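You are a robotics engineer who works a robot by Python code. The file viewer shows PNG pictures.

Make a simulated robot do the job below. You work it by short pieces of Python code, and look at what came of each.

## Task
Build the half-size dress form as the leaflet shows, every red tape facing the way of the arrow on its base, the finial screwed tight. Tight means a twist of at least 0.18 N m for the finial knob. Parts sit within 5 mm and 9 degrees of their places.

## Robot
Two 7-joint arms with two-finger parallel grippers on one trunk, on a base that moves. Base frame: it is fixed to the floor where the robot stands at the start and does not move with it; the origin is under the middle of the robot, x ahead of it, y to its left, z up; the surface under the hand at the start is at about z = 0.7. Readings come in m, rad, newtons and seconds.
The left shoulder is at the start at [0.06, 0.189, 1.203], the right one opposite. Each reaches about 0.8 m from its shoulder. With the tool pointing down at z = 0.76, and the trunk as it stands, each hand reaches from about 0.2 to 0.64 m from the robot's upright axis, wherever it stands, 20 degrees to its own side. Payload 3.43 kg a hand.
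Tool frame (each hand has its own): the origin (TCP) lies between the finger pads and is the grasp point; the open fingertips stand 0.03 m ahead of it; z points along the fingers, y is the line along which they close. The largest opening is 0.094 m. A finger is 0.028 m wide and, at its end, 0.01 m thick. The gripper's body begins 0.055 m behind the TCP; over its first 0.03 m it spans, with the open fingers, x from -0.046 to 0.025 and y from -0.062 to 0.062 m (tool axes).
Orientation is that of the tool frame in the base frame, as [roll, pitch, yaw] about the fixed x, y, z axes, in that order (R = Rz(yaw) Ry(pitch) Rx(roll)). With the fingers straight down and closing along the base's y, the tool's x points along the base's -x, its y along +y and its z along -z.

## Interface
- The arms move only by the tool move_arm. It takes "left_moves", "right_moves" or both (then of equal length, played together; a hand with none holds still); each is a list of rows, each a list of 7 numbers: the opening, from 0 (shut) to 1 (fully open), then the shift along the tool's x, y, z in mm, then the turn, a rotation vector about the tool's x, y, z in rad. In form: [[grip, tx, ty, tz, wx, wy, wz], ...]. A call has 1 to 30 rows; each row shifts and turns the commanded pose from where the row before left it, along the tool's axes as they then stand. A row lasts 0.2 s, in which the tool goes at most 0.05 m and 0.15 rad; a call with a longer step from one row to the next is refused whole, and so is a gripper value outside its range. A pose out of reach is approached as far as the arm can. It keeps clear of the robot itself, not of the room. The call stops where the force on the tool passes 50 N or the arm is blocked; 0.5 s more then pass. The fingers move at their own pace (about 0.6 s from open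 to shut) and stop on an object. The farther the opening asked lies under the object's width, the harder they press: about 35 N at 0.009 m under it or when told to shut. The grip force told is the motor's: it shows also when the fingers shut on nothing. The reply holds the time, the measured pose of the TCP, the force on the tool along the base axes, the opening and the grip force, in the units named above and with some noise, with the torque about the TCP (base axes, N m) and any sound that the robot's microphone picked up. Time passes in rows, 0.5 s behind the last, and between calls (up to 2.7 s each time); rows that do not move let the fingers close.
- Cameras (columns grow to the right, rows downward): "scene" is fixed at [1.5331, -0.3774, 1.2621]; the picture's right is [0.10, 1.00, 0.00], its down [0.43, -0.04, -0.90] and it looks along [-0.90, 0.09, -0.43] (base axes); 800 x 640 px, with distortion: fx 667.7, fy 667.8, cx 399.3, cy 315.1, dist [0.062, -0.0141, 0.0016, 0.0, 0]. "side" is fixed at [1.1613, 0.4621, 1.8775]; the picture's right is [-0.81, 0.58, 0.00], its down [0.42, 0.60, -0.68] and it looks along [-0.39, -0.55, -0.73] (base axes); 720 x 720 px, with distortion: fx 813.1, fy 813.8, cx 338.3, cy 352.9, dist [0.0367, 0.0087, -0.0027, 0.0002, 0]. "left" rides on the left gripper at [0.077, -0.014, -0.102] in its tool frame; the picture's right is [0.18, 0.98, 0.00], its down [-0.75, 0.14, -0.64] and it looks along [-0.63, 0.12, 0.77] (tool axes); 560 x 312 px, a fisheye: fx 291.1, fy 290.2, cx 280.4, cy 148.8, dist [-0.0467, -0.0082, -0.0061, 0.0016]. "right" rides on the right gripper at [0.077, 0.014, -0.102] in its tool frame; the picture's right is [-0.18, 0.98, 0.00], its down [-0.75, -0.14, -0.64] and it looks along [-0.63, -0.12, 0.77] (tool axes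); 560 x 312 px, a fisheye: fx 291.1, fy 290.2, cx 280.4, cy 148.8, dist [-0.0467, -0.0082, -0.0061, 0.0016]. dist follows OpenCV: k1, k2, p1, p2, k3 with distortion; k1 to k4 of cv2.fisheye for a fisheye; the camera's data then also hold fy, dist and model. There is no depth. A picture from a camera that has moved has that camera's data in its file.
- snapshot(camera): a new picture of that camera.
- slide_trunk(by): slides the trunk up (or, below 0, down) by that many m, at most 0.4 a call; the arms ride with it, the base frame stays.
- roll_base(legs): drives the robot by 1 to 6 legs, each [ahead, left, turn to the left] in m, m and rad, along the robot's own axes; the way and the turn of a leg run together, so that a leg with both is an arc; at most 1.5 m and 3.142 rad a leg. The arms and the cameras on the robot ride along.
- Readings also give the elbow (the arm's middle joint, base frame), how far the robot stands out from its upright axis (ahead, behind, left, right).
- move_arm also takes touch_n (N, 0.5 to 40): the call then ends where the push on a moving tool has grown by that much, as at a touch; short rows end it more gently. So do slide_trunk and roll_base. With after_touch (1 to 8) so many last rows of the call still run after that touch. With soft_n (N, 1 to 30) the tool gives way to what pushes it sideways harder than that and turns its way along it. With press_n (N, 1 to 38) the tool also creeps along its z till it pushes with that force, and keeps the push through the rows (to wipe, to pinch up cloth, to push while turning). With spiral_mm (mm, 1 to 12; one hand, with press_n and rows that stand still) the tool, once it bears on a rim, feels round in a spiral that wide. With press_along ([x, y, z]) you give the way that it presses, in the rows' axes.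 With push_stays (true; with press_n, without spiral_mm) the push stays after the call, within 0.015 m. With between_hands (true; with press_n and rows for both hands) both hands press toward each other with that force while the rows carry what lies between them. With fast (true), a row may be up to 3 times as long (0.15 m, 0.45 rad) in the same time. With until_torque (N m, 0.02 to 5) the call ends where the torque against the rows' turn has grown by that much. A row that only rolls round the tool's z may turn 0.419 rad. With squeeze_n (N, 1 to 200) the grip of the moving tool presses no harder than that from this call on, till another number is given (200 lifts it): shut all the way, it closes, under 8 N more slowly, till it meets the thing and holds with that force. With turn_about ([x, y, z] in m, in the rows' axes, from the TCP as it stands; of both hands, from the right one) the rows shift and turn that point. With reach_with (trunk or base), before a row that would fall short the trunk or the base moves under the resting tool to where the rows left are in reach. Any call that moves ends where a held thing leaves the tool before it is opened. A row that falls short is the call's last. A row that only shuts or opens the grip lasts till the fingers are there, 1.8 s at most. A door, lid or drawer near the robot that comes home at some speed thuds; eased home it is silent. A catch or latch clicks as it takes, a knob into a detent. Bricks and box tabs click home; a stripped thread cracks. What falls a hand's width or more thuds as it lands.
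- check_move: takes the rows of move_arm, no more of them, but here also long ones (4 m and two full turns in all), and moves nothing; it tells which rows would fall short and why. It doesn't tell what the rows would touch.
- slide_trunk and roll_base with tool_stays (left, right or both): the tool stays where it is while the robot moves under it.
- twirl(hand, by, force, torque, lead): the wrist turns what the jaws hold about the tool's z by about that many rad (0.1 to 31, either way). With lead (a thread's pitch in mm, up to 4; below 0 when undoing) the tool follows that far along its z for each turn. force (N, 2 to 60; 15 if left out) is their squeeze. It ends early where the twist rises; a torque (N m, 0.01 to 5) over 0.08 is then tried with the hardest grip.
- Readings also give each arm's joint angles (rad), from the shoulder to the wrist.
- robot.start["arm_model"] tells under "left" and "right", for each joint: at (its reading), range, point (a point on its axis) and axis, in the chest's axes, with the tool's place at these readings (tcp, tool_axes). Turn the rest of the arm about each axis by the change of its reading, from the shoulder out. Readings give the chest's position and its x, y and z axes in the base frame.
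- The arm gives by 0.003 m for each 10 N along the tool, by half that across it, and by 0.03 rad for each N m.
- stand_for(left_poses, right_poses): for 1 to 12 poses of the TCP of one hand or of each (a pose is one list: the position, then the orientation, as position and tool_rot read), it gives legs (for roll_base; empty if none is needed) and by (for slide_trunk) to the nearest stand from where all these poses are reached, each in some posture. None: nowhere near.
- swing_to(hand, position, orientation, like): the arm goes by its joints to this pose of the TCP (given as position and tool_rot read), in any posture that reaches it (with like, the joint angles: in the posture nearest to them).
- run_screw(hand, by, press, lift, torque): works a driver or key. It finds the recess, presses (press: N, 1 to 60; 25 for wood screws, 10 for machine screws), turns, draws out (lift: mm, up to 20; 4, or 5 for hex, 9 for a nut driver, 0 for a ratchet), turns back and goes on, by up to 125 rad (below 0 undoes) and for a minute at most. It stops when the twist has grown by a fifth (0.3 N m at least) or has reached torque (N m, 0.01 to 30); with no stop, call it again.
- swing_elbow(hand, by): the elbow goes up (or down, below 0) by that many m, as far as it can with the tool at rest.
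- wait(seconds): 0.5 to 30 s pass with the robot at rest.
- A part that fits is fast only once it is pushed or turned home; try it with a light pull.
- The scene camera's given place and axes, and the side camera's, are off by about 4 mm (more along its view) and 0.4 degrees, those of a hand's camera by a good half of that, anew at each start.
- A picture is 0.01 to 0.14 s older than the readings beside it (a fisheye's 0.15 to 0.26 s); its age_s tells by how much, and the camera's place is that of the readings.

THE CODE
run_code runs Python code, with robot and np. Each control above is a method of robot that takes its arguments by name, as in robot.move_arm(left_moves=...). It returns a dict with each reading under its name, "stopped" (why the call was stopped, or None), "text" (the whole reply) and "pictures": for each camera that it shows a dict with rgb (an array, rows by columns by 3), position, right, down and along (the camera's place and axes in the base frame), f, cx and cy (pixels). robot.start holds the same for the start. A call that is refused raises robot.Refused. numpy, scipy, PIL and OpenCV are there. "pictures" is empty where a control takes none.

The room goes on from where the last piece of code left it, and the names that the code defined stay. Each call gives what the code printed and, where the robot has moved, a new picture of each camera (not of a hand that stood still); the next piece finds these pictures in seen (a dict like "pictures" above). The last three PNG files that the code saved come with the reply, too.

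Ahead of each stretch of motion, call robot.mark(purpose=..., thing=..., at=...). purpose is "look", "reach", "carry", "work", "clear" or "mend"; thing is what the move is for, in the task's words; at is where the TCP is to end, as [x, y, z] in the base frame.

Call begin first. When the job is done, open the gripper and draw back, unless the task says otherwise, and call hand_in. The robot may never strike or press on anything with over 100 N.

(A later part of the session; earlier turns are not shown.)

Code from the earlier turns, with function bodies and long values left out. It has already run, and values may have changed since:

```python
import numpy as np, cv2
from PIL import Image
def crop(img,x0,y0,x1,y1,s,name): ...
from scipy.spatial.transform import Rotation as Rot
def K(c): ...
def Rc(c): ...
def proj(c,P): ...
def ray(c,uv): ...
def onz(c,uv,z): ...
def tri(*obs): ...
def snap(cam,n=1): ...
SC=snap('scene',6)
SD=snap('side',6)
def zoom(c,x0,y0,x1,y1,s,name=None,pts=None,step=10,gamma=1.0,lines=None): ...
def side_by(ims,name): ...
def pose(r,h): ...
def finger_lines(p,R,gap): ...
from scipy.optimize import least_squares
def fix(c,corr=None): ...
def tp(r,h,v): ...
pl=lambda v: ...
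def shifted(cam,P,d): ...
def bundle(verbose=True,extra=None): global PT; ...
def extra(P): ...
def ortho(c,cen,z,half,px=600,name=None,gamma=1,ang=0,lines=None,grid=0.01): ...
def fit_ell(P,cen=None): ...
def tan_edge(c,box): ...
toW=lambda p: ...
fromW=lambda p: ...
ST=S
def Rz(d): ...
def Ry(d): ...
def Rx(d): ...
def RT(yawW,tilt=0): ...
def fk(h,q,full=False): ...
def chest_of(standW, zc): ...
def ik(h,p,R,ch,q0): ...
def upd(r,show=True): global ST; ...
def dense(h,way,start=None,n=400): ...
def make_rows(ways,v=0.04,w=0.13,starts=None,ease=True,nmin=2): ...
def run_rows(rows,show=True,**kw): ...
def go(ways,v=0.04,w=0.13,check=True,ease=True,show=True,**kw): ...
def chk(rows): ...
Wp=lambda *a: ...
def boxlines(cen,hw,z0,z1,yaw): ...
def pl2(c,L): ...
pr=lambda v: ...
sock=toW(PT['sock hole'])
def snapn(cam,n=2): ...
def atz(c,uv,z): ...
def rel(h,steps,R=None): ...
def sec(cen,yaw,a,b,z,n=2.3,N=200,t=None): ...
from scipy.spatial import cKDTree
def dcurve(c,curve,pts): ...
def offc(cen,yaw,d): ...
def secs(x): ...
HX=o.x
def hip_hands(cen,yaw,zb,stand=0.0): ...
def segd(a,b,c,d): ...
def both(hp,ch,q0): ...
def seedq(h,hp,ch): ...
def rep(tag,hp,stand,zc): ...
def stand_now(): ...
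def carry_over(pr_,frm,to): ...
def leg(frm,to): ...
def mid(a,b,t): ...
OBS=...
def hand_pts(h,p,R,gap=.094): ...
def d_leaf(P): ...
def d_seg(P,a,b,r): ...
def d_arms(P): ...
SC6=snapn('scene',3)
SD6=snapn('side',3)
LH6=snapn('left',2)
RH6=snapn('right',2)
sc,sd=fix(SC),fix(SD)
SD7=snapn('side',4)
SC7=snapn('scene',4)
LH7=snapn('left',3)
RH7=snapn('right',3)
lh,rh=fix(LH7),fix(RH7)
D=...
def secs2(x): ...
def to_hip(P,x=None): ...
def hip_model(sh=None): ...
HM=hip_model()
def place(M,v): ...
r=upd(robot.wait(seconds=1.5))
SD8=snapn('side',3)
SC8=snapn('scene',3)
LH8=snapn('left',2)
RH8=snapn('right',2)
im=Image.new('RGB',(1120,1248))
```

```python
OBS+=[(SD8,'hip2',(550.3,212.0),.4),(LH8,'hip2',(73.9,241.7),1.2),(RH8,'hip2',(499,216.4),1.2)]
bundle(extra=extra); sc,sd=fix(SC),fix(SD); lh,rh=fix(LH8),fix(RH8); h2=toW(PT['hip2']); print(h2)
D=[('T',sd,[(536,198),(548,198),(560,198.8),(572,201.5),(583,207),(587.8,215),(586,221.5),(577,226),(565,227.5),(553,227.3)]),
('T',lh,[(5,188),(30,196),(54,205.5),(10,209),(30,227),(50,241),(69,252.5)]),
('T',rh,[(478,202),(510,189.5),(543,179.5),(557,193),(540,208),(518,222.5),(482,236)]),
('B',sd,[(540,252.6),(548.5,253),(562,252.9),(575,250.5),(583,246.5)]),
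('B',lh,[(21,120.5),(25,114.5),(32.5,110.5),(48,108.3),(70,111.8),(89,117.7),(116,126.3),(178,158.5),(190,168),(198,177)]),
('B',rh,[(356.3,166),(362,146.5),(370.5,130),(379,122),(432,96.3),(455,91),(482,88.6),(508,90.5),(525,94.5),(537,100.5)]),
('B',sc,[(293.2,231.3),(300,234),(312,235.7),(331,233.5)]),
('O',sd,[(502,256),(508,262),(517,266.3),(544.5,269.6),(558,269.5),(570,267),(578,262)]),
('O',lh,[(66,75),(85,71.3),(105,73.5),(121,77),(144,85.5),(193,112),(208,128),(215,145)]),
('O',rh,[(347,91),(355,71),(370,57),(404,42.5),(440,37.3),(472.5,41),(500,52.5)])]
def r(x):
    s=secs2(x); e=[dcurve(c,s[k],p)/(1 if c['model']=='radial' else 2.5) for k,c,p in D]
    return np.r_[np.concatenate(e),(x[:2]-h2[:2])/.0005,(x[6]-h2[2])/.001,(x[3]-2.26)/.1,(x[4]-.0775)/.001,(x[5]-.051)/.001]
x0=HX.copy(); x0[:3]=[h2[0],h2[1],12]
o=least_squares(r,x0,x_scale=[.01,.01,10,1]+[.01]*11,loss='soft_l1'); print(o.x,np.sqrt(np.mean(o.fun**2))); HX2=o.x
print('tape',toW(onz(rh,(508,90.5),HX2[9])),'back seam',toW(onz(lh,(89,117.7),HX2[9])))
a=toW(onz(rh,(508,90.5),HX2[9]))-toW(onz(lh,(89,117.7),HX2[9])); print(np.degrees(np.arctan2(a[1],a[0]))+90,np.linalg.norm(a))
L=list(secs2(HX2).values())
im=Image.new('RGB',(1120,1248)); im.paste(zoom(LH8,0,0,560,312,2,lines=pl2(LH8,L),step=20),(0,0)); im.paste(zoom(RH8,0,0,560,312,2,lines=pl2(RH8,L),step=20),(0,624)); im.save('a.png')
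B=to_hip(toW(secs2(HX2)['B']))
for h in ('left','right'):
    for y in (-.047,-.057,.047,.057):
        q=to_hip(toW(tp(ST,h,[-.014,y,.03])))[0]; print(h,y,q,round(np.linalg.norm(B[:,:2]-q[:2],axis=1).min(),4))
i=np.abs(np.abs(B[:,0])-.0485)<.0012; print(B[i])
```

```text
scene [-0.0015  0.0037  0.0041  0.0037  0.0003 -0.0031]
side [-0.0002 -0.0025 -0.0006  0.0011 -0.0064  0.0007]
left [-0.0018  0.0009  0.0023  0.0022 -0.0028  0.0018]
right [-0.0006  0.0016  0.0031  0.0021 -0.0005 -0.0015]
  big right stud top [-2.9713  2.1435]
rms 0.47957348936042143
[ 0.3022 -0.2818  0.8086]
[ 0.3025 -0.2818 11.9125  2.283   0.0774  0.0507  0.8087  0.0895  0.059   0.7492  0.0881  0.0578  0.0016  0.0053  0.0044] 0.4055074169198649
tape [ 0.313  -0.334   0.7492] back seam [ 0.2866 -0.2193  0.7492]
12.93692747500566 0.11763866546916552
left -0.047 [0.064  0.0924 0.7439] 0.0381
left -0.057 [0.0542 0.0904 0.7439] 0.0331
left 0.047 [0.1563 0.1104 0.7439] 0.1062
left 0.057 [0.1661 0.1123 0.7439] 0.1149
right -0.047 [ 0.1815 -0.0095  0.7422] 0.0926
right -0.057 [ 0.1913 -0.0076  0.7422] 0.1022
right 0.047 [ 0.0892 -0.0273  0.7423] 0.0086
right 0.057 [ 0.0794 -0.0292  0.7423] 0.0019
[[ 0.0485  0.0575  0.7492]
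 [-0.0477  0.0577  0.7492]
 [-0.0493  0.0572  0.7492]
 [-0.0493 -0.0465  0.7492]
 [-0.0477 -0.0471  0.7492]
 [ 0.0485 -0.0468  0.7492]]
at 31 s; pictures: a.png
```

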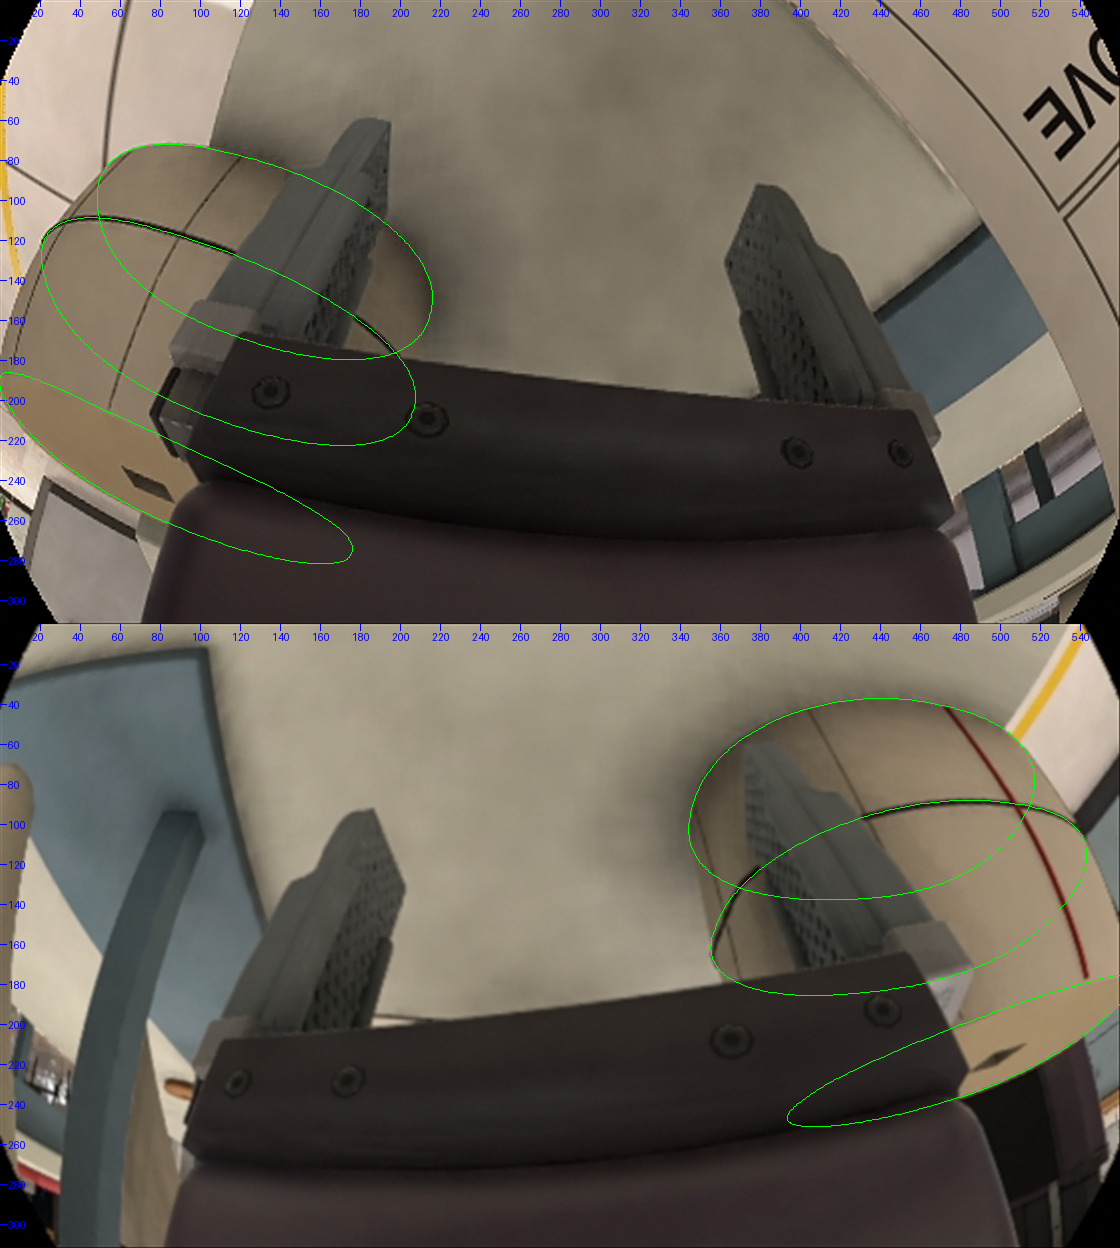

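```python
BL,BR=6,9
def hip_hands(cen,yaw,zb,stand=0.0,dx=0):
    out={}
    for h,s,beta,yc in (('left',1,BL,.0577),('right',-1,BR,.047)):
        R=RT(yaw-90*s,beta); c=fromW(np.array([cen[0],cen[1],zb+0.041])+Rz(yaw)@[dx,s*(yc+stand),0])
        out[h]=(c-R@[-.014,0,.03],R)
    return out
hc=HX2[:2].copy(); hyaw=12.4; HX2[2]=hyaw
S2=secs2(HX2); cloud=np.concatenate([toW(S2['O']*(1-t)+S2['B']*t) for t in np.linspace(0,1,8)]+[toW(S2['B']*(1-t)+S2['T']*t) for t in np.linspace(0,1,10)]+[toW(S2['T']*t+S2['T'].mean(0)*(1-t)) for t in np.linspace(0,1,10)])
HT=cKDTree(cloud); d_hip=lambda P:HT.query(P)[0].min()
p,R=pose(ST,'right')
wA=[(p+fromW(Rz(hyaw)@[.008,-.03,0]),R,1),(*hip_hands(hc,hyaw+2,.70,stand=.032,dx=.105)['right'],1),(*hip_hands(hc,hyaw,.70,stand=.032,dx=.04)['right'],1),(*hip_hands(hc,hyaw,.70,stand=.018)['right'],1)]
rowsA,ps=make_rows({'right':wA},v=.014,w=.04); chk(rowsA)
print([round(float(d_hip(hand_pts('right',*q))),3) for q in ps['right']]); print([round(float(d_arms(hand_pts('right',*q))),3) for q in ps['right']])
sN=stand_now()
def walk(tag,seq,q0):
    for hp_,st,zc in seq:
        res,d=both(hp_,chest_of(st,zc),q0); q0={h:res[h][0] for h in res}
        print(tag,'d %.3f'%d,*['%s %s %.4f'%(h[0],res[h][0].round(2),res[h][1]) for h in res])
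    return q0
q0={h:np.array(ST[h+'_joint angles']) for h in ('left','right')}
cur={'left':pose(ST,'left'),'right':wA[-1][:2]}
q0=walk('B',[(cur,sN,z) for z in (1.2,1.15,1.1,1.05)],q0)
q0=walk('C',[(hip_hands(hc,hyaw,.70),sN,1.05)],q0)
SPOLE=np.array([0.0,0.78,-45.])
def hips_at(cen,yaw,frm,to):
    c=Rz(to[2]-frm[2])@np.array([cen[0]-frm[0],cen[1]-frm[1],0]); return c[:2]+to[:2],yaw+to[2]-frm[2]
c1,y1=hips_at(sock,-91.3,SPOLE,sN); print(c1,y1)
q0=walk('turn',[(hip_hands(hc+(c1-hc)*t,hyaw+(y1-hyaw)*t,1.04),sN,1.39) for t in np.linspace(0,1,6)],q0)
```

```text
17 rows: every row is in reach
[0.009, 0.022, 0.03, 0.029, 0.029, 0.029, 0.029, 0.03, 0.03, 0.029, 0.028, 0.026, 0.024, 0.023, 0.02, 0.018, 0.017]
[0.031, 0.027, 0.029, 0.036, 0.045, 0.054, 0.063, 0.073, 0.086, 0.1, 0.113, 0.126, 0.14, 0.153, 0.165, 0.175, 0.178]
B d 0.258 l [-0.39  0.79  1.04  1.16  0.62  0.07 -1.04] 0.0000 r [ 0.05  1.01  0.67  1.34  0.53  0.26 -2.71] 0.0000
B d 0.258 l [-0.39  0.66  0.93  1.39  0.57  0.08 -0.99] 0.0000 r [ 0.05  0.85  0.65  1.48  0.48  0.28 -2.66] 0.0000
B d 0.258 l [-0.39  0.58  0.75  1.62  0.45  0.1  -0.87] 0.0000 r [ 0.05  0.71  0.61  1.61  0.4   0.33 -2.58] 0.0000
B d 0.258 l [-0.39  0.48  0.64  1.77  0.26  0.17 -0.68] 0.0000 r [ 0.05  0.58  0.56  1.71  0.33  0.41 -2.5 ] 0.0000
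C d 0.176 l [-0.73  0.51  0.6   1.82  0.23  0.12 -0.5 ] 0.0000 r [ 0.01  0.55  0.58  1.74  0.36  0.38 -2.5 ] 0.0000
[ 0.5073 -0.0857] -66.46135815524825
turn d 0.176 l [-0.73  0.51  0.6   1.82  0.23  0.12 -0.5 ] 0.0000 r [ 0.01  0.55  0.58  1.74  0.36  0.38 -2.5 ] 0.0000
turn d 0.176 l [-0.49  0.42  0.76  1.68  0.35  0.22 -1.13] 0.0000 r [-0.1   0.57  0.56  1.74  0.48  0.34 -2.22] 0.0000
turn d 0.176 l [-0.29  0.46  0.76  1.57  0.3   0.34 -1.55] 0.0000 r [-0.23  0.61  0.5   1.76  0.57  0.29 -1.9 ] 0.0000
turn d 0.176 l [-0.14  0.56  0.7   1.42  0.22  0.49 -1.89] 0.0000 r [-0.38  0.69  0.38  1.76  0.55  0.25 -1.47] 0.0000
turn d 0.176 l [-0.03  0.71  0.6   1.25  0.15  0.64 -2.2 ] 0.0000 r [-0.52  0.8   0.26  1.72  0.33  0.24 -0.84] 0.0000
turn d 0.161 l [ 0.04  0.87  0.48  1.06  0.09  0.81 -2.49] 0.0000 r [-0.65  0.9   0.18  1.57  0.06  0.33 -0.17] 0.0000
at 31 s; pictures: scene, side
```

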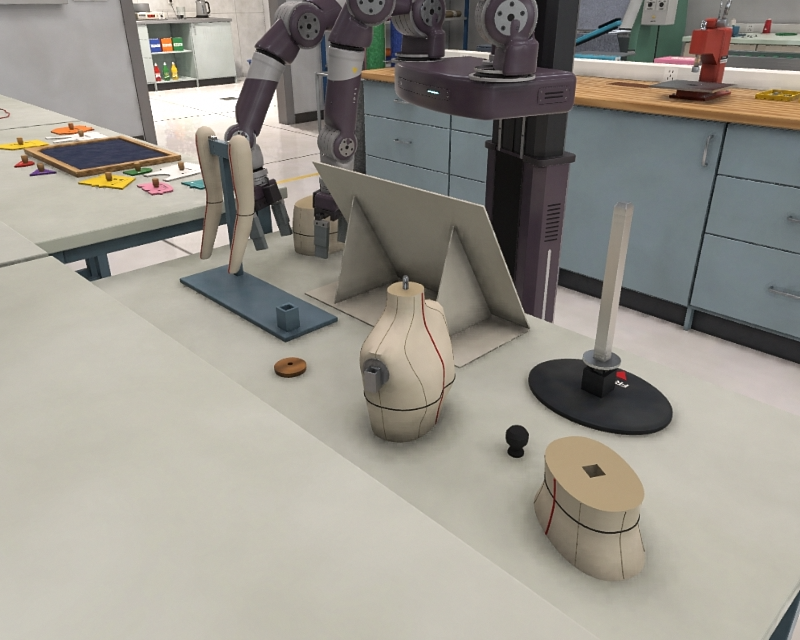

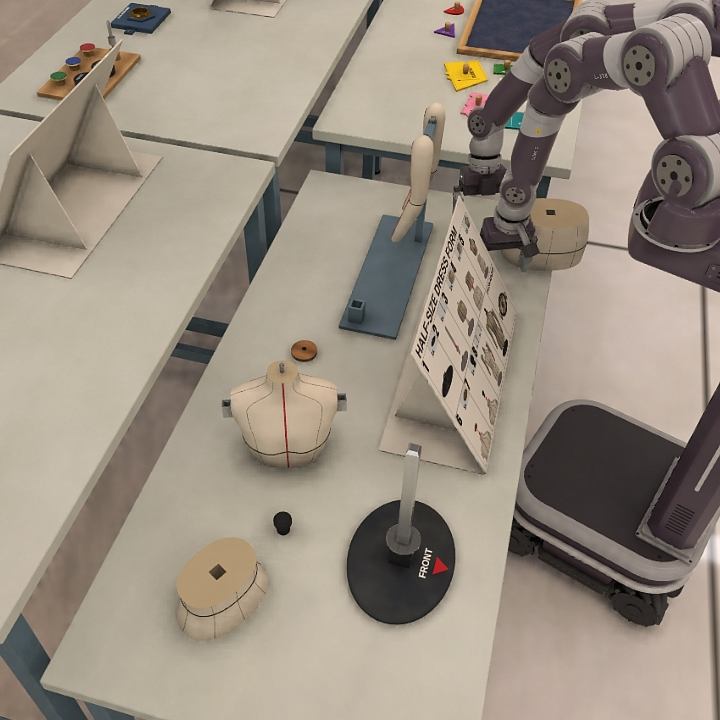

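```python
wA[-1]=(*hip_hands(hc,hyaw,.70,stand=.026)['right'],1)
robot.mark(purpose='mend',thing='hips',at=wA[-1][0].tolist())
r=go({'right':wA},v=.014,w=.04)
c=snapn('side',1); print('hole px moved?',np.abs(c['rgb'][205:220,542:558].astype(int)-SD8['rgb'][205:220,542:558]).mean())
```

```text
stopped: None
  | right joints allow a turn about the tool's z of: [6.109, -0.349]
left W [ 0.3825 -0.1444  0.7723] z [ 0.04  -0.096 -0.995] x [-0.389  0.916 -0.104] F [-0.6  0.  -0.2] T [-0.    0.01  0.  ] gap 0.094 gf 0.1 q [-0.386, 0.787, 1.08, 1.121, 0.628, 0.073, -1.061]
right W [ 0.3216 -0.3725  0.7674] z [-0.034  0.159 -0.987] x [ 0.215 -0.963 -0.162] F [-0.7  0.1 -0.3] T [0.01 0.02 0.  ] gap 0.0938 gf 0.0 q [0.07, 1.025, 0.66, 1.335, 0.555, 0.251, -2.756]
stand W [ 0.0085 -0.0574] -20.16 chest z 1.2068 t 34.5
hole px moved? 2.477777777777778
at 35 s; pictures: scene, right, side
```

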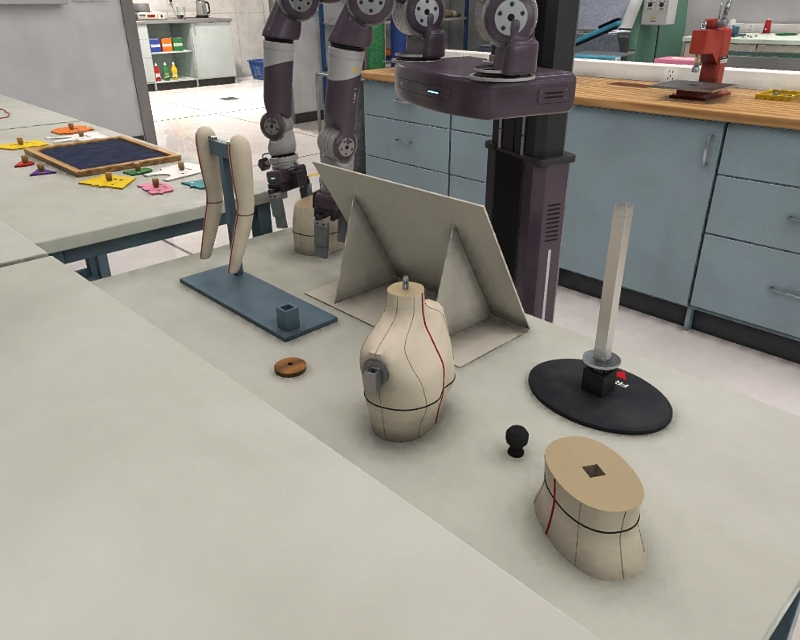

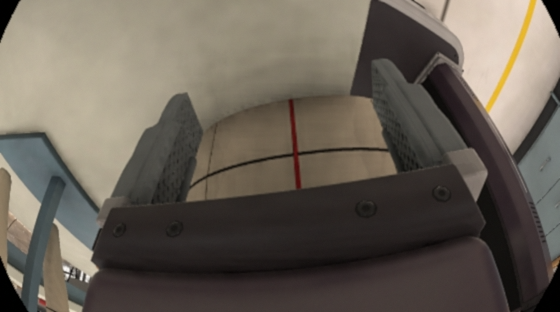

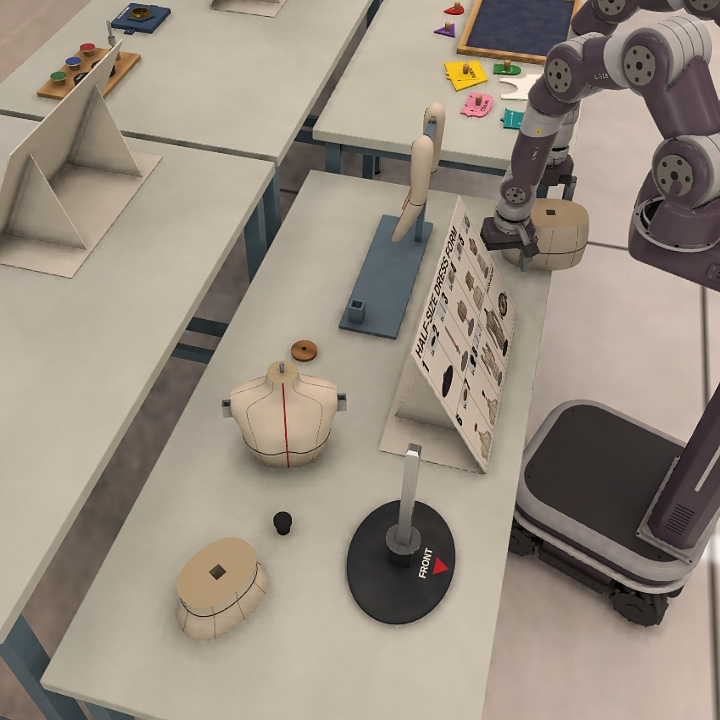

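```python
sN=stand_now(); to=sN+[-.145,0.005,0]
eL=hip_hands(hc,hyaw,.70,stand=.016)['left']
robot.mark(purpose='mend',thing='hips',at=eL[0].tolist())
r=upd(robot.roll_base(legs=[leg(sN,to)],tool_stays='right'))
if not r['stopped']:
    rows,ps=make_rows({'left':[(*eL,1)],'right':[(*hip_hands(hc,hyaw,.70,stand=.016)['right'],1)]},v=.012,w=.04)
    print([round(float(d_hip(hand_pts('left',*q))),3) for q in ps['left']]); chk(rows)
    r=run_rows(rows)
LH9=snapn('left',2); RH9=snapn('right',2); SD9=snapn('side',2); ST9=dict(ST)
L=list(secs2(HX2).values())
im=Image.new('RGB',(1400,1560)); im.paste(zoom(LH9,0,0,560,312,2.5,lines=pl2(LH9,L),step=20),(0,0)); im.paste(zoom(RH9,0,0,560,312,2.5,lines=pl2(RH9,L),step=20),(0,780)); im.save('a.png')
```

```text
stopped: None
left W [ 0.2382 -0.1406  0.7723] z [ 0.04  -0.096 -0.995] x [-0.389  0.916 -0.104] F [-0.3 -0.1  0.3] T [-0.01 -0.   -0.02] gap 0.094 gf 0.1 q [-0.386, 0.785, 1.082, 1.121, 0.63, 0.072, -1.061]
right W [ 0.3196 -0.3706  0.7685] z [-0.036  0.159 -0.987] x [ 0.215 -0.963 -0.163] F [ 0.3 -0.8  0. ] T [0.01 0.   0.  ] gap 0.0938 gf 0.1 q [-0.042, 1.45, 0.222, 0.867, 0.222, 0.695, -2.274]
stand W [-0.1394 -0.0582] -19.99 chest z 1.2059 t 38.0
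[0.06, 0.051, 0.042, 0.034, 0.027, 0.022, 0.018, 0.015]
8 rows: every row is in reach
stopped: None
  | left joints allow a turn about the tool's z of: [2.269, -4.189]
  | right joints allow a turn about the tool's z of: [5.236, -0.698]
left W [ 0.2832 -0.1931  0.7689] z [ 0.025 -0.103 -0.994] x [-0.21   0.972 -0.106] F [ 0.  -1.1  0.1] T [-0.    0.03  0.02] gap 0.094 gf 0.0 q [-0.4, 1.084, 0.62, 1.168, 0.316, 0.188, -0.918]
right W [ 0.3214 -0.3618  0.7686] z [-0.029  0.153 -0.988] x [ 0.216 -0.964 -0.155] F [-0.2 -0.4 -0.2] T [-0.01 -0.03  0.01] gap 0.0938 gf 0.0 q [-0.063, 1.429, 0.237, 0.888, 0.225, 0.668, -2.26]
stand W [-0.1393 -0.0582] -19.99 chest z 1.2064 t 40.0
at 40 s; pictures: scene, right, left, side, a.png
```

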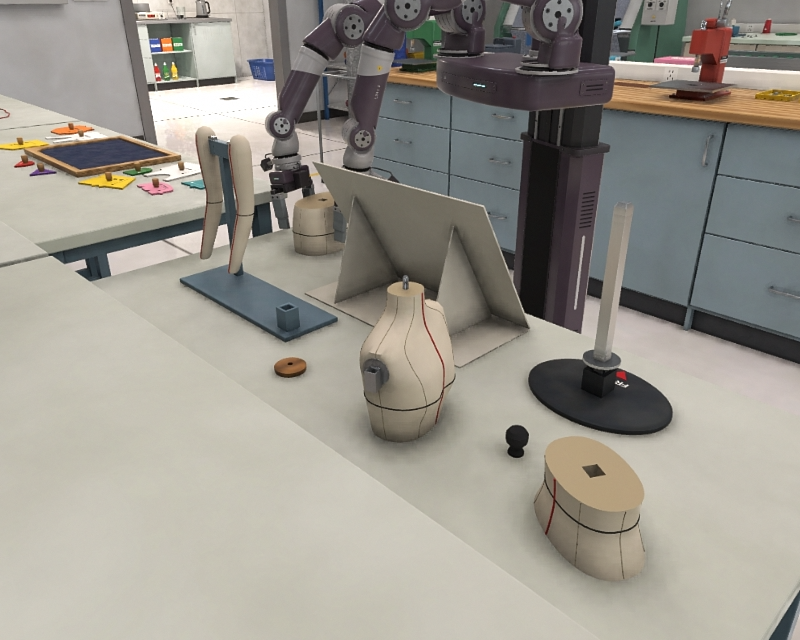

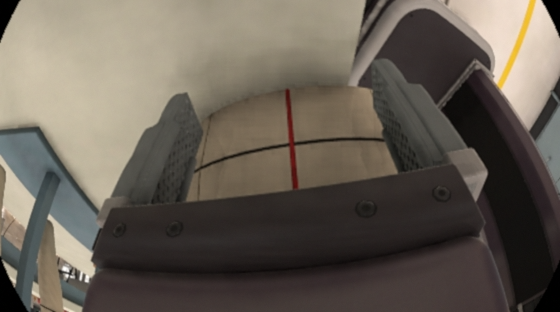

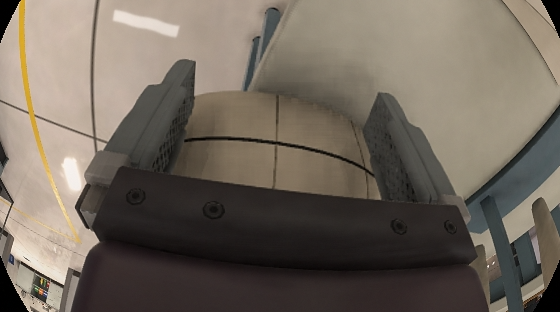

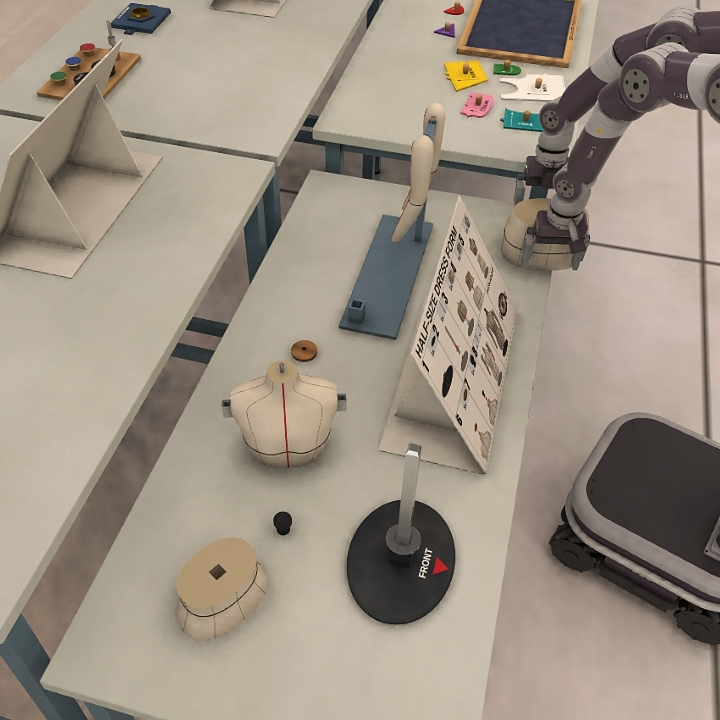

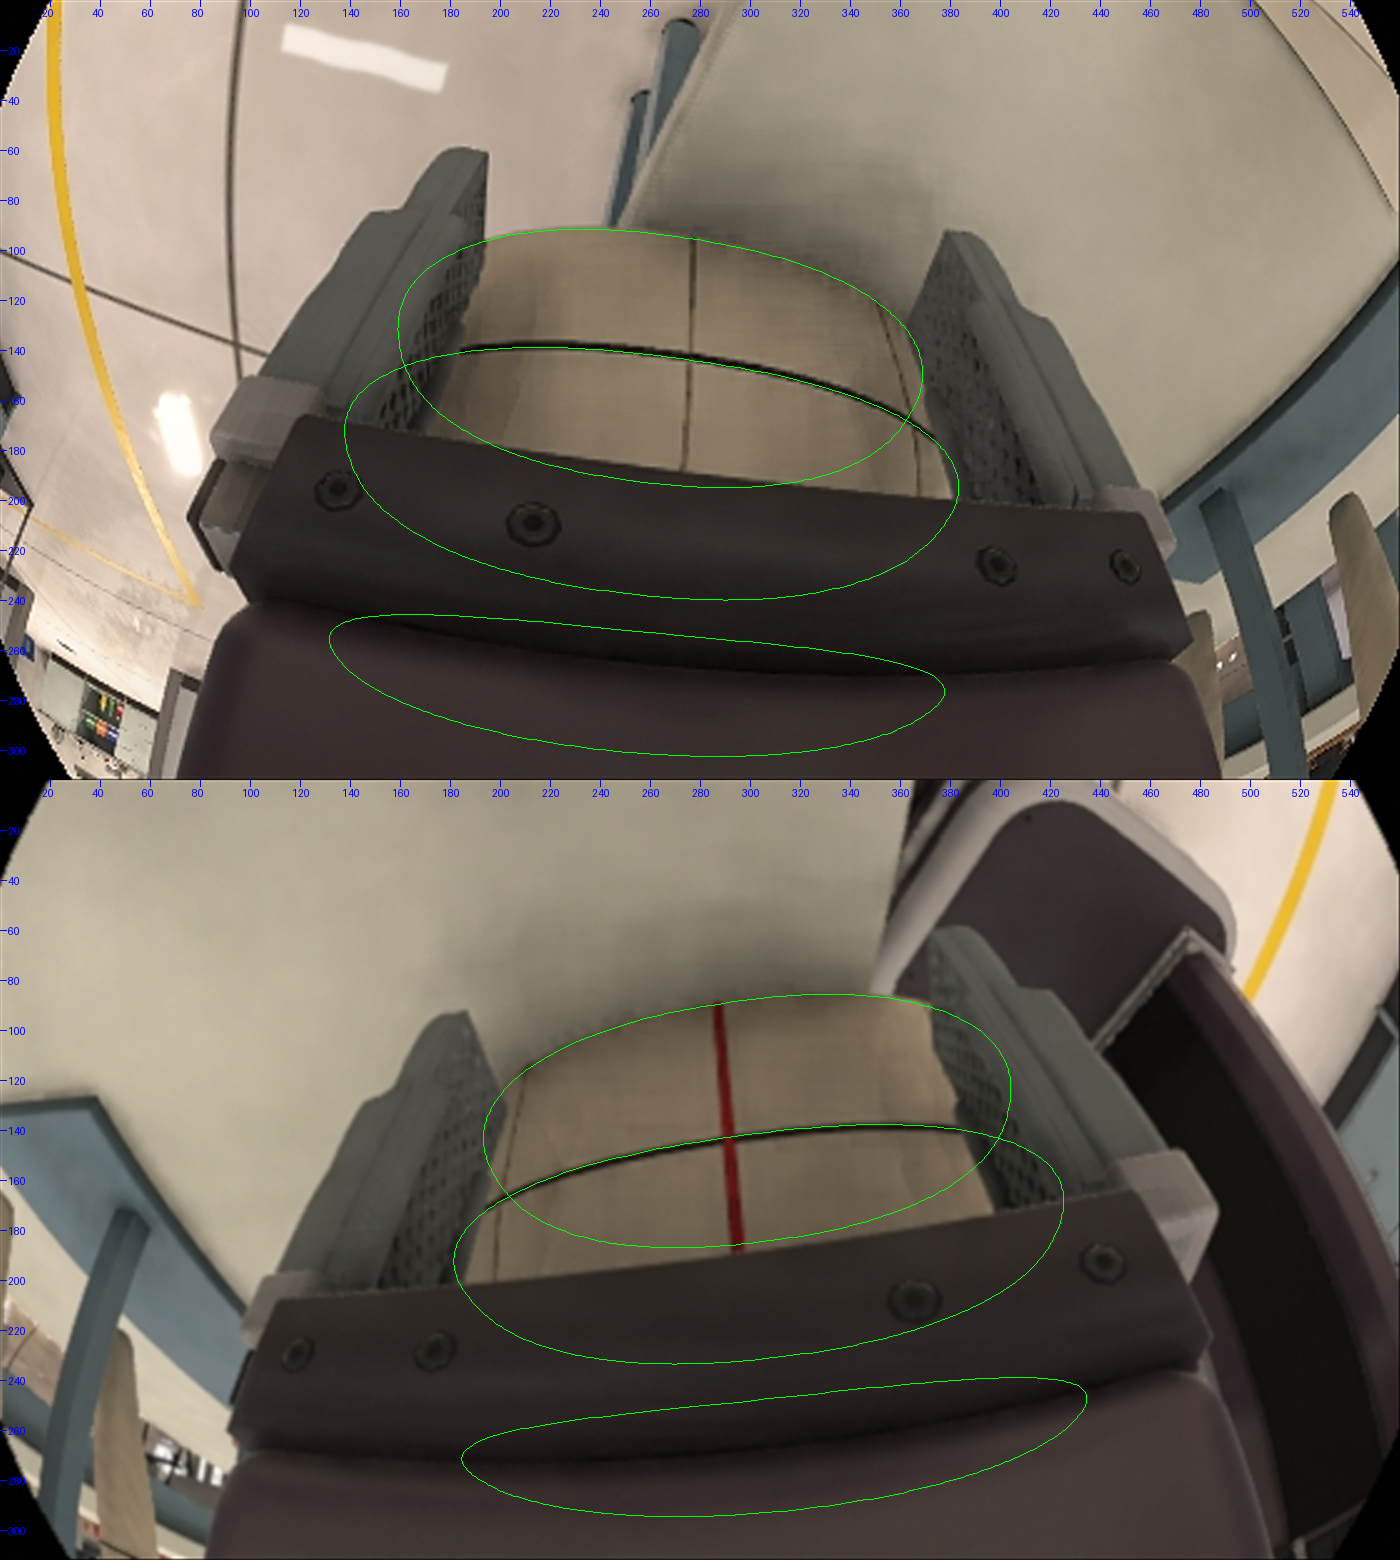

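```python
a=toW(onz(fix(RH9),(291.2,143.3),.7492)); b=toW(onz(fix(LH9),(276,142.8),.7492)); print(to_hip(a),to_hip(b))
e=hip_hands(hc,hyaw,.70,stand=-.002)
rows={}
for h in e:
    p,R=pose(ST,h); d=R.T@(e[h][0]-p)*1000; w=Rot.from_matrix(R.T@e[h][1]).as_rotvec(); print(h,d,w)
    fr=np.array([4,4,3,2,1.5,1.5,1,1]); fr=fr/fr.sum()
    rows[h]=[[1,*(d*f),*(w*f)] for f in fr]
robot.mark(purpose='reach',thing='hips',at=e['right'][0].tolist())
r=run_rows(rows,touch_n=5)
for h in e: print(h,to_hip(toW(tp(ST,h,[-.014,0,.03]))))
LH9=snapn('left',1); RH9=snapn('right',1)
im=Image.new('RGB',(1120,1248)); im.paste(zoom(LH9,0,0,560,312,2,lines=pl2(LH9,L),step=20),(0,0)); im.paste(zoom(RH9,0,0,560,312,2,lines=pl2(RH9,L),step=20),(0,624)); im.save('a.png')
```

```text
[[ 0.0005 -0.0534  0.7492]] [[0.0007 0.0653 0.7492]]
left [-17.9724  -0.1979   1.4368] [ 0.0022  0.0013 -0.0041]
right [-18.4773   1.2855   3.0603] [-0.0049 -0.0011  0.0044]
stopped: None
  | left joints allow a turn about the tool's z of: [2.269, -3.84]
  | right joints allow a turn about the tool's z of: [5.236, -0.698]
left W [ 0.285  -0.2088  0.768 ] z [ 0.021 -0.098 -0.995] x [-0.216  0.971 -0.1  ] F [-0.7  2.6 -0.8] T [ 0.09 -0.05 -0.06] gap 0.094 gf 0.0 q [-0.424, 1.129, 0.555, 1.148, 0.243, 0.229, -0.812]
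right W [ 0.3157 -0.3449  0.7668] z [-0.039  0.154 -0.987] x [ 0.208 -0.965 -0.158] F [ 0.4 -2.   0.2] T [-0.06 -0.08 -0.01] gap 0.0939 gf 0.5 q [-0.094, 1.4, 0.264, 0.929, 0.232, 0.637, -2.231]
stand W [-0.1393 -0.0582] -19.99 chest z 1.2063 t 42.1
left [[-0.0013  0.0581  0.7395]]
right [[-0.0007 -0.0459  0.7394]]
at 42 s; pictures: scene, right, left, side, a.png
```

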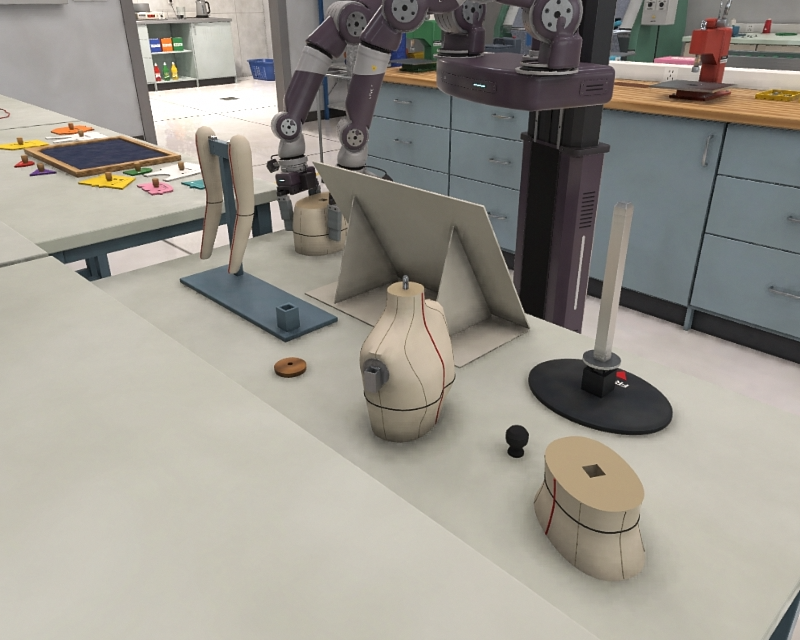

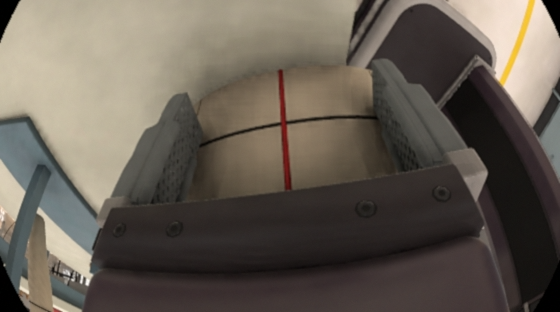

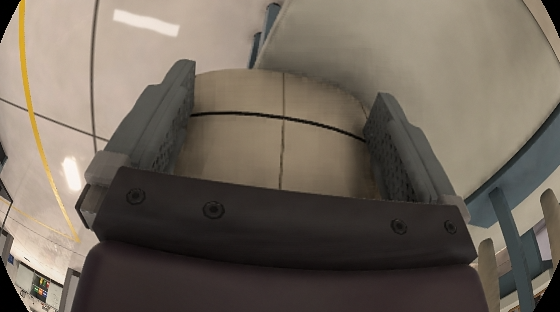

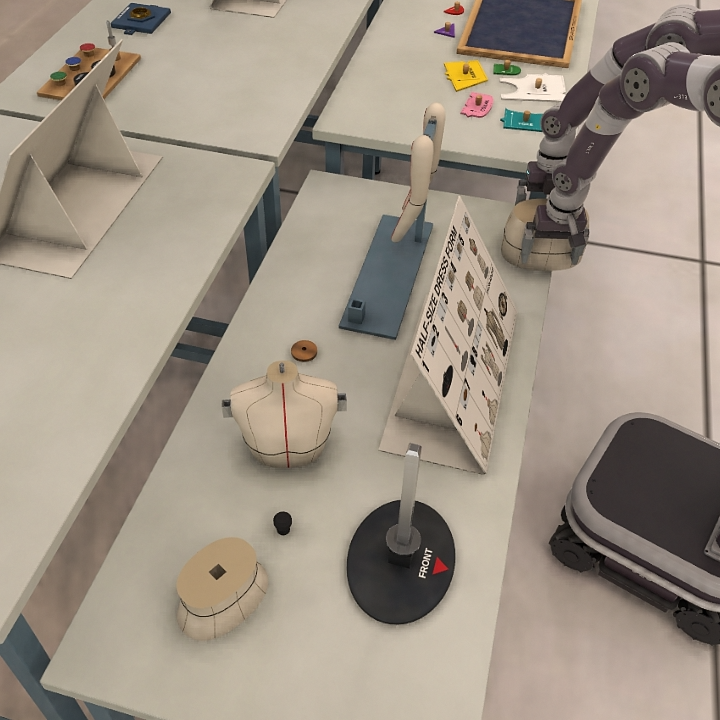

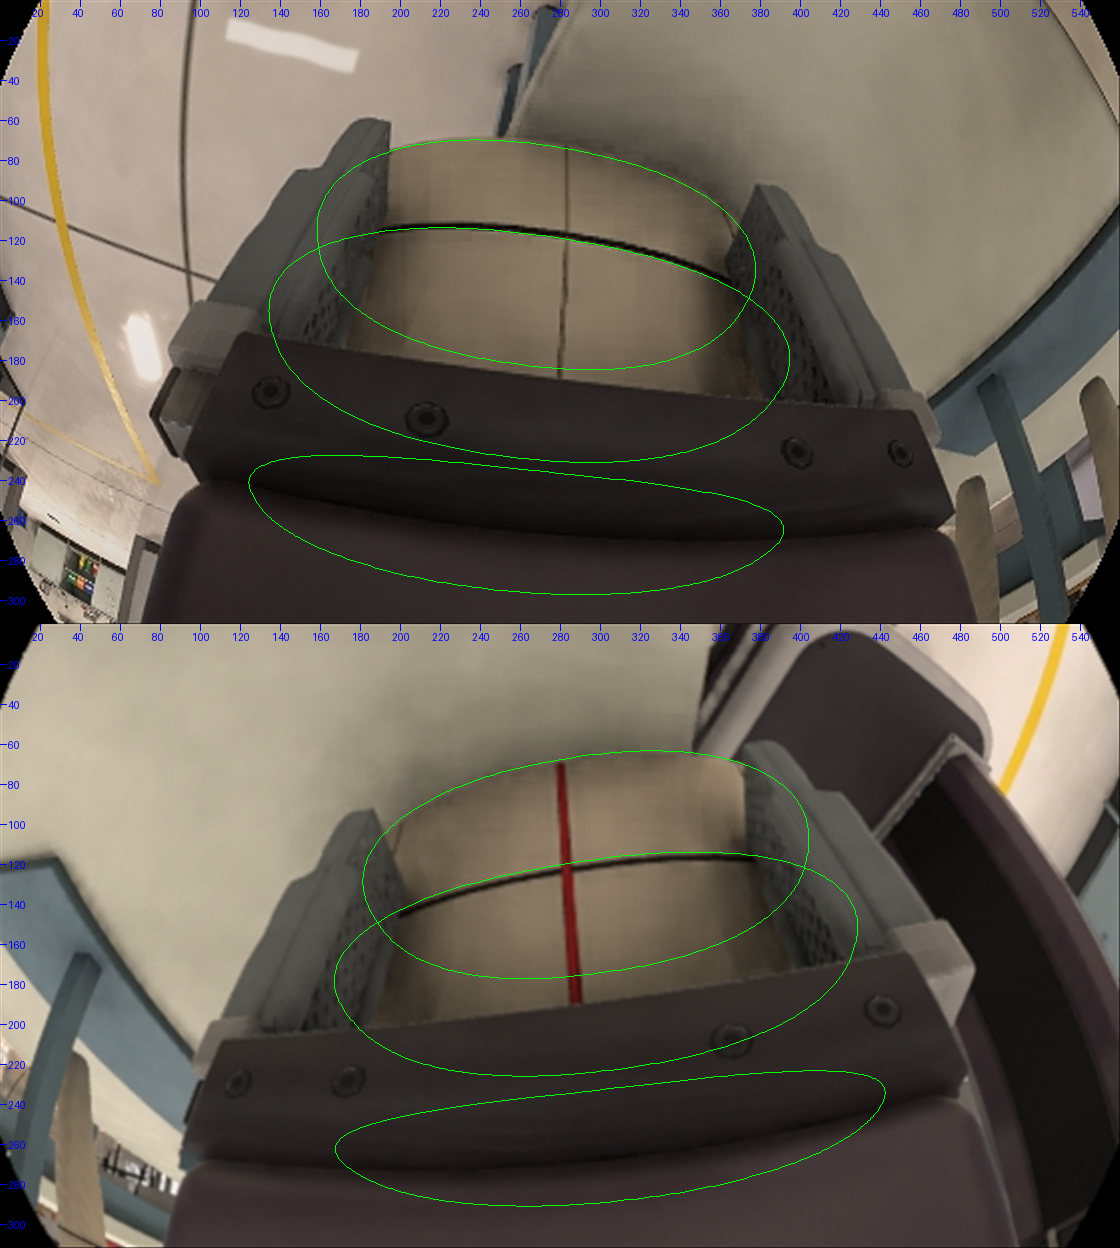

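```python
SQ=14
robot.mark(purpose='carry',thing='hips',at=(pose(ST,'right')[0]+[0,0,.015]).tolist())
st=[([0,0,0],1)]*6
r=upd(robot.move_arm(left_moves=rel('left',st),right_moves=rel('right',st),press_n=SQ,between_hands=True))
for h in e: print(h,to_hip(toW(tp(ST,h,[-.014,0,.03]))),r.get(h+'_mean force'))
```

```text
stopped: None
  | left joints allow a turn about the tool's z of: [2.269, -3.84]
  | right joints allow a turn about the tool's z of: [5.236, -0.698]
left W [ 0.285  -0.2092  0.7682] z [ 0.019 -0.087 -0.996] x [-0.221  0.971 -0.089] F [ 0.8 14.4  4.1] T [ 0.38 -0.05  0.08] gap 0.0939 gf 0.1 q [-0.429, 1.138, 0.538, 1.15, 0.195, 0.241, -0.757]
right W [ 0.3158 -0.3443  0.7678] z [-0.035  0.138 -0.99 ] x [ 0.212 -0.967 -0.143] F [  2.6 -14.4  -1.8] T [-0.4  -0.02  0.18] gap 0.0938 gf 0.1 q [-0.101, 1.393, 0.269, 0.935, 0.216, 0.623, -2.215]
stand W [-0.1393 -0.0582] -19.99 chest z 1.2064 t 43.4
left [[-0.0014  0.0581  0.7396]] [9.35, 7.8, 2.78]
right [[-0.0005 -0.0458  0.7401]] [-8.43, -8.47, -1.17]
at 43 s; pictures: scene, side
```

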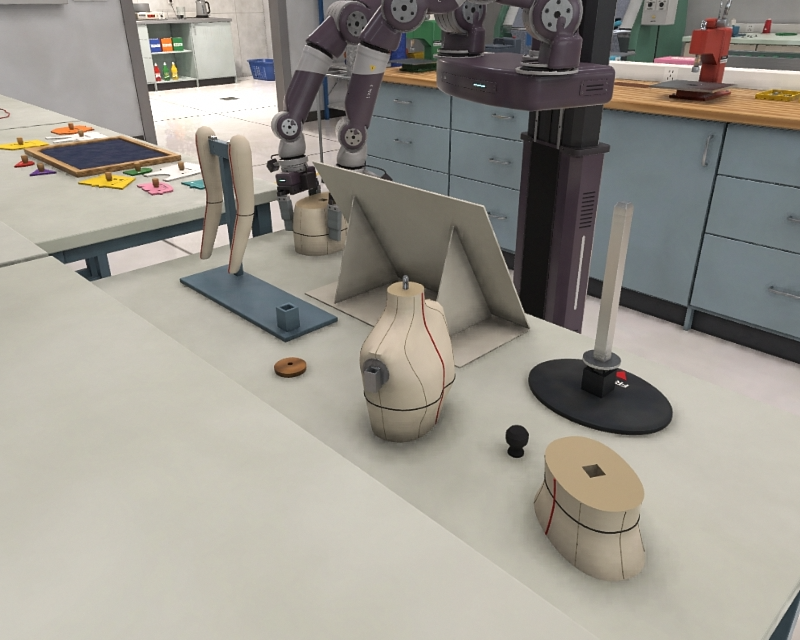

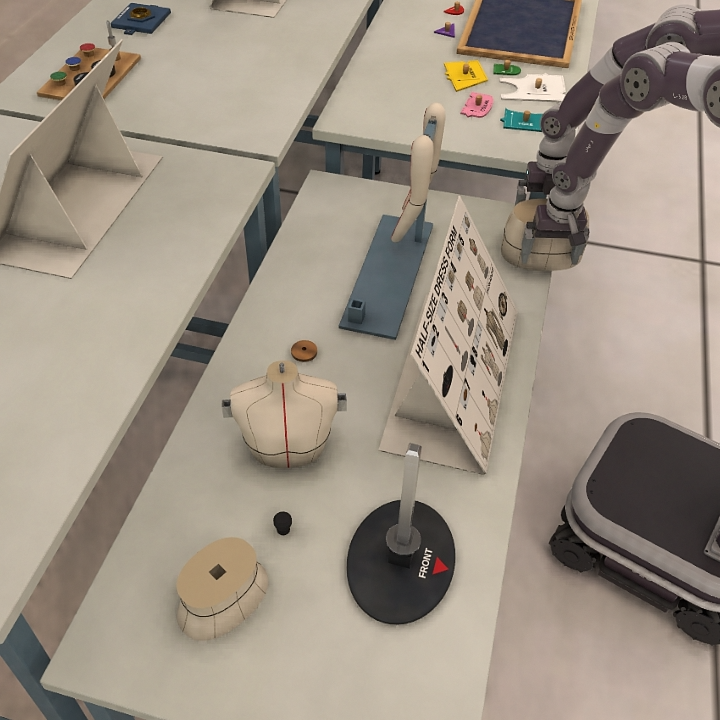

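```python
RC={h:e[h][1].copy() for h in e}
st=[([0,0,.002],1),([0.001,0,.004],1),([0.004,0,.006],1),([0.005,0,.005],1),([0.003,0,.003],1),([0,0,0],1),([0,0,0],1),([0,0,0],1)]
LHa=snapn('left',1); RHa=snapn('right',1)
r=upd(robot.move_arm(left_moves=rel('left',st,RC['left']),right_moves=rel('right',st,RC['right']),press_n=SQ,between_hands=True))
for h in e: print(h,r.get(h+'_mean force'))
LHb=snapn('left',1); RHb=snapn('right',1)
im=Image.new('RGB',(1500,1100))
for i,c in enumerate((LHa,LHb,RHa,RHb)): im.paste(zoom(c,160,40,410,210,3),((i%2)*750,(i//2)*550))
im.save('a.png')
```

```text
stopped: None
  | left joints allow a turn about the tool's z of: [2.269, -3.84]
  | right joints allow a turn about the tool's z of: [5.236, -0.698]
left W [ 0.2977 -0.2095  0.7871] z [ 0.016 -0.082 -0.996] x [-0.221  0.972 -0.084] F [-1.1 15.  -1.2] T [ 0.45 -0.02  0.1 ] gap 0.094 gf 0.1 q [-0.408, 1.101, 0.522, 1.164, 0.169, 0.284, -0.749]
right W [ 0.3283 -0.3442  0.7886] z [-0.038  0.139 -0.99 ] x [ 0.213 -0.966 -0.144] F [  0.3 -15.7  -0.6] T [-0.46  0.    0.28] gap 0.0939 gf 0.2 q [-0.108, 1.368, 0.246, 0.93, 0.202, 0.675, -2.19]
stand W [-0.1393 -0.0582] -19.99 chest z 1.2064 t 45.2
left [10.06, 9.94, -1.26]
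right [-9.33, -10.1, -1.18]
at 45 s; pictures: scene, right, left, side, a.png
```

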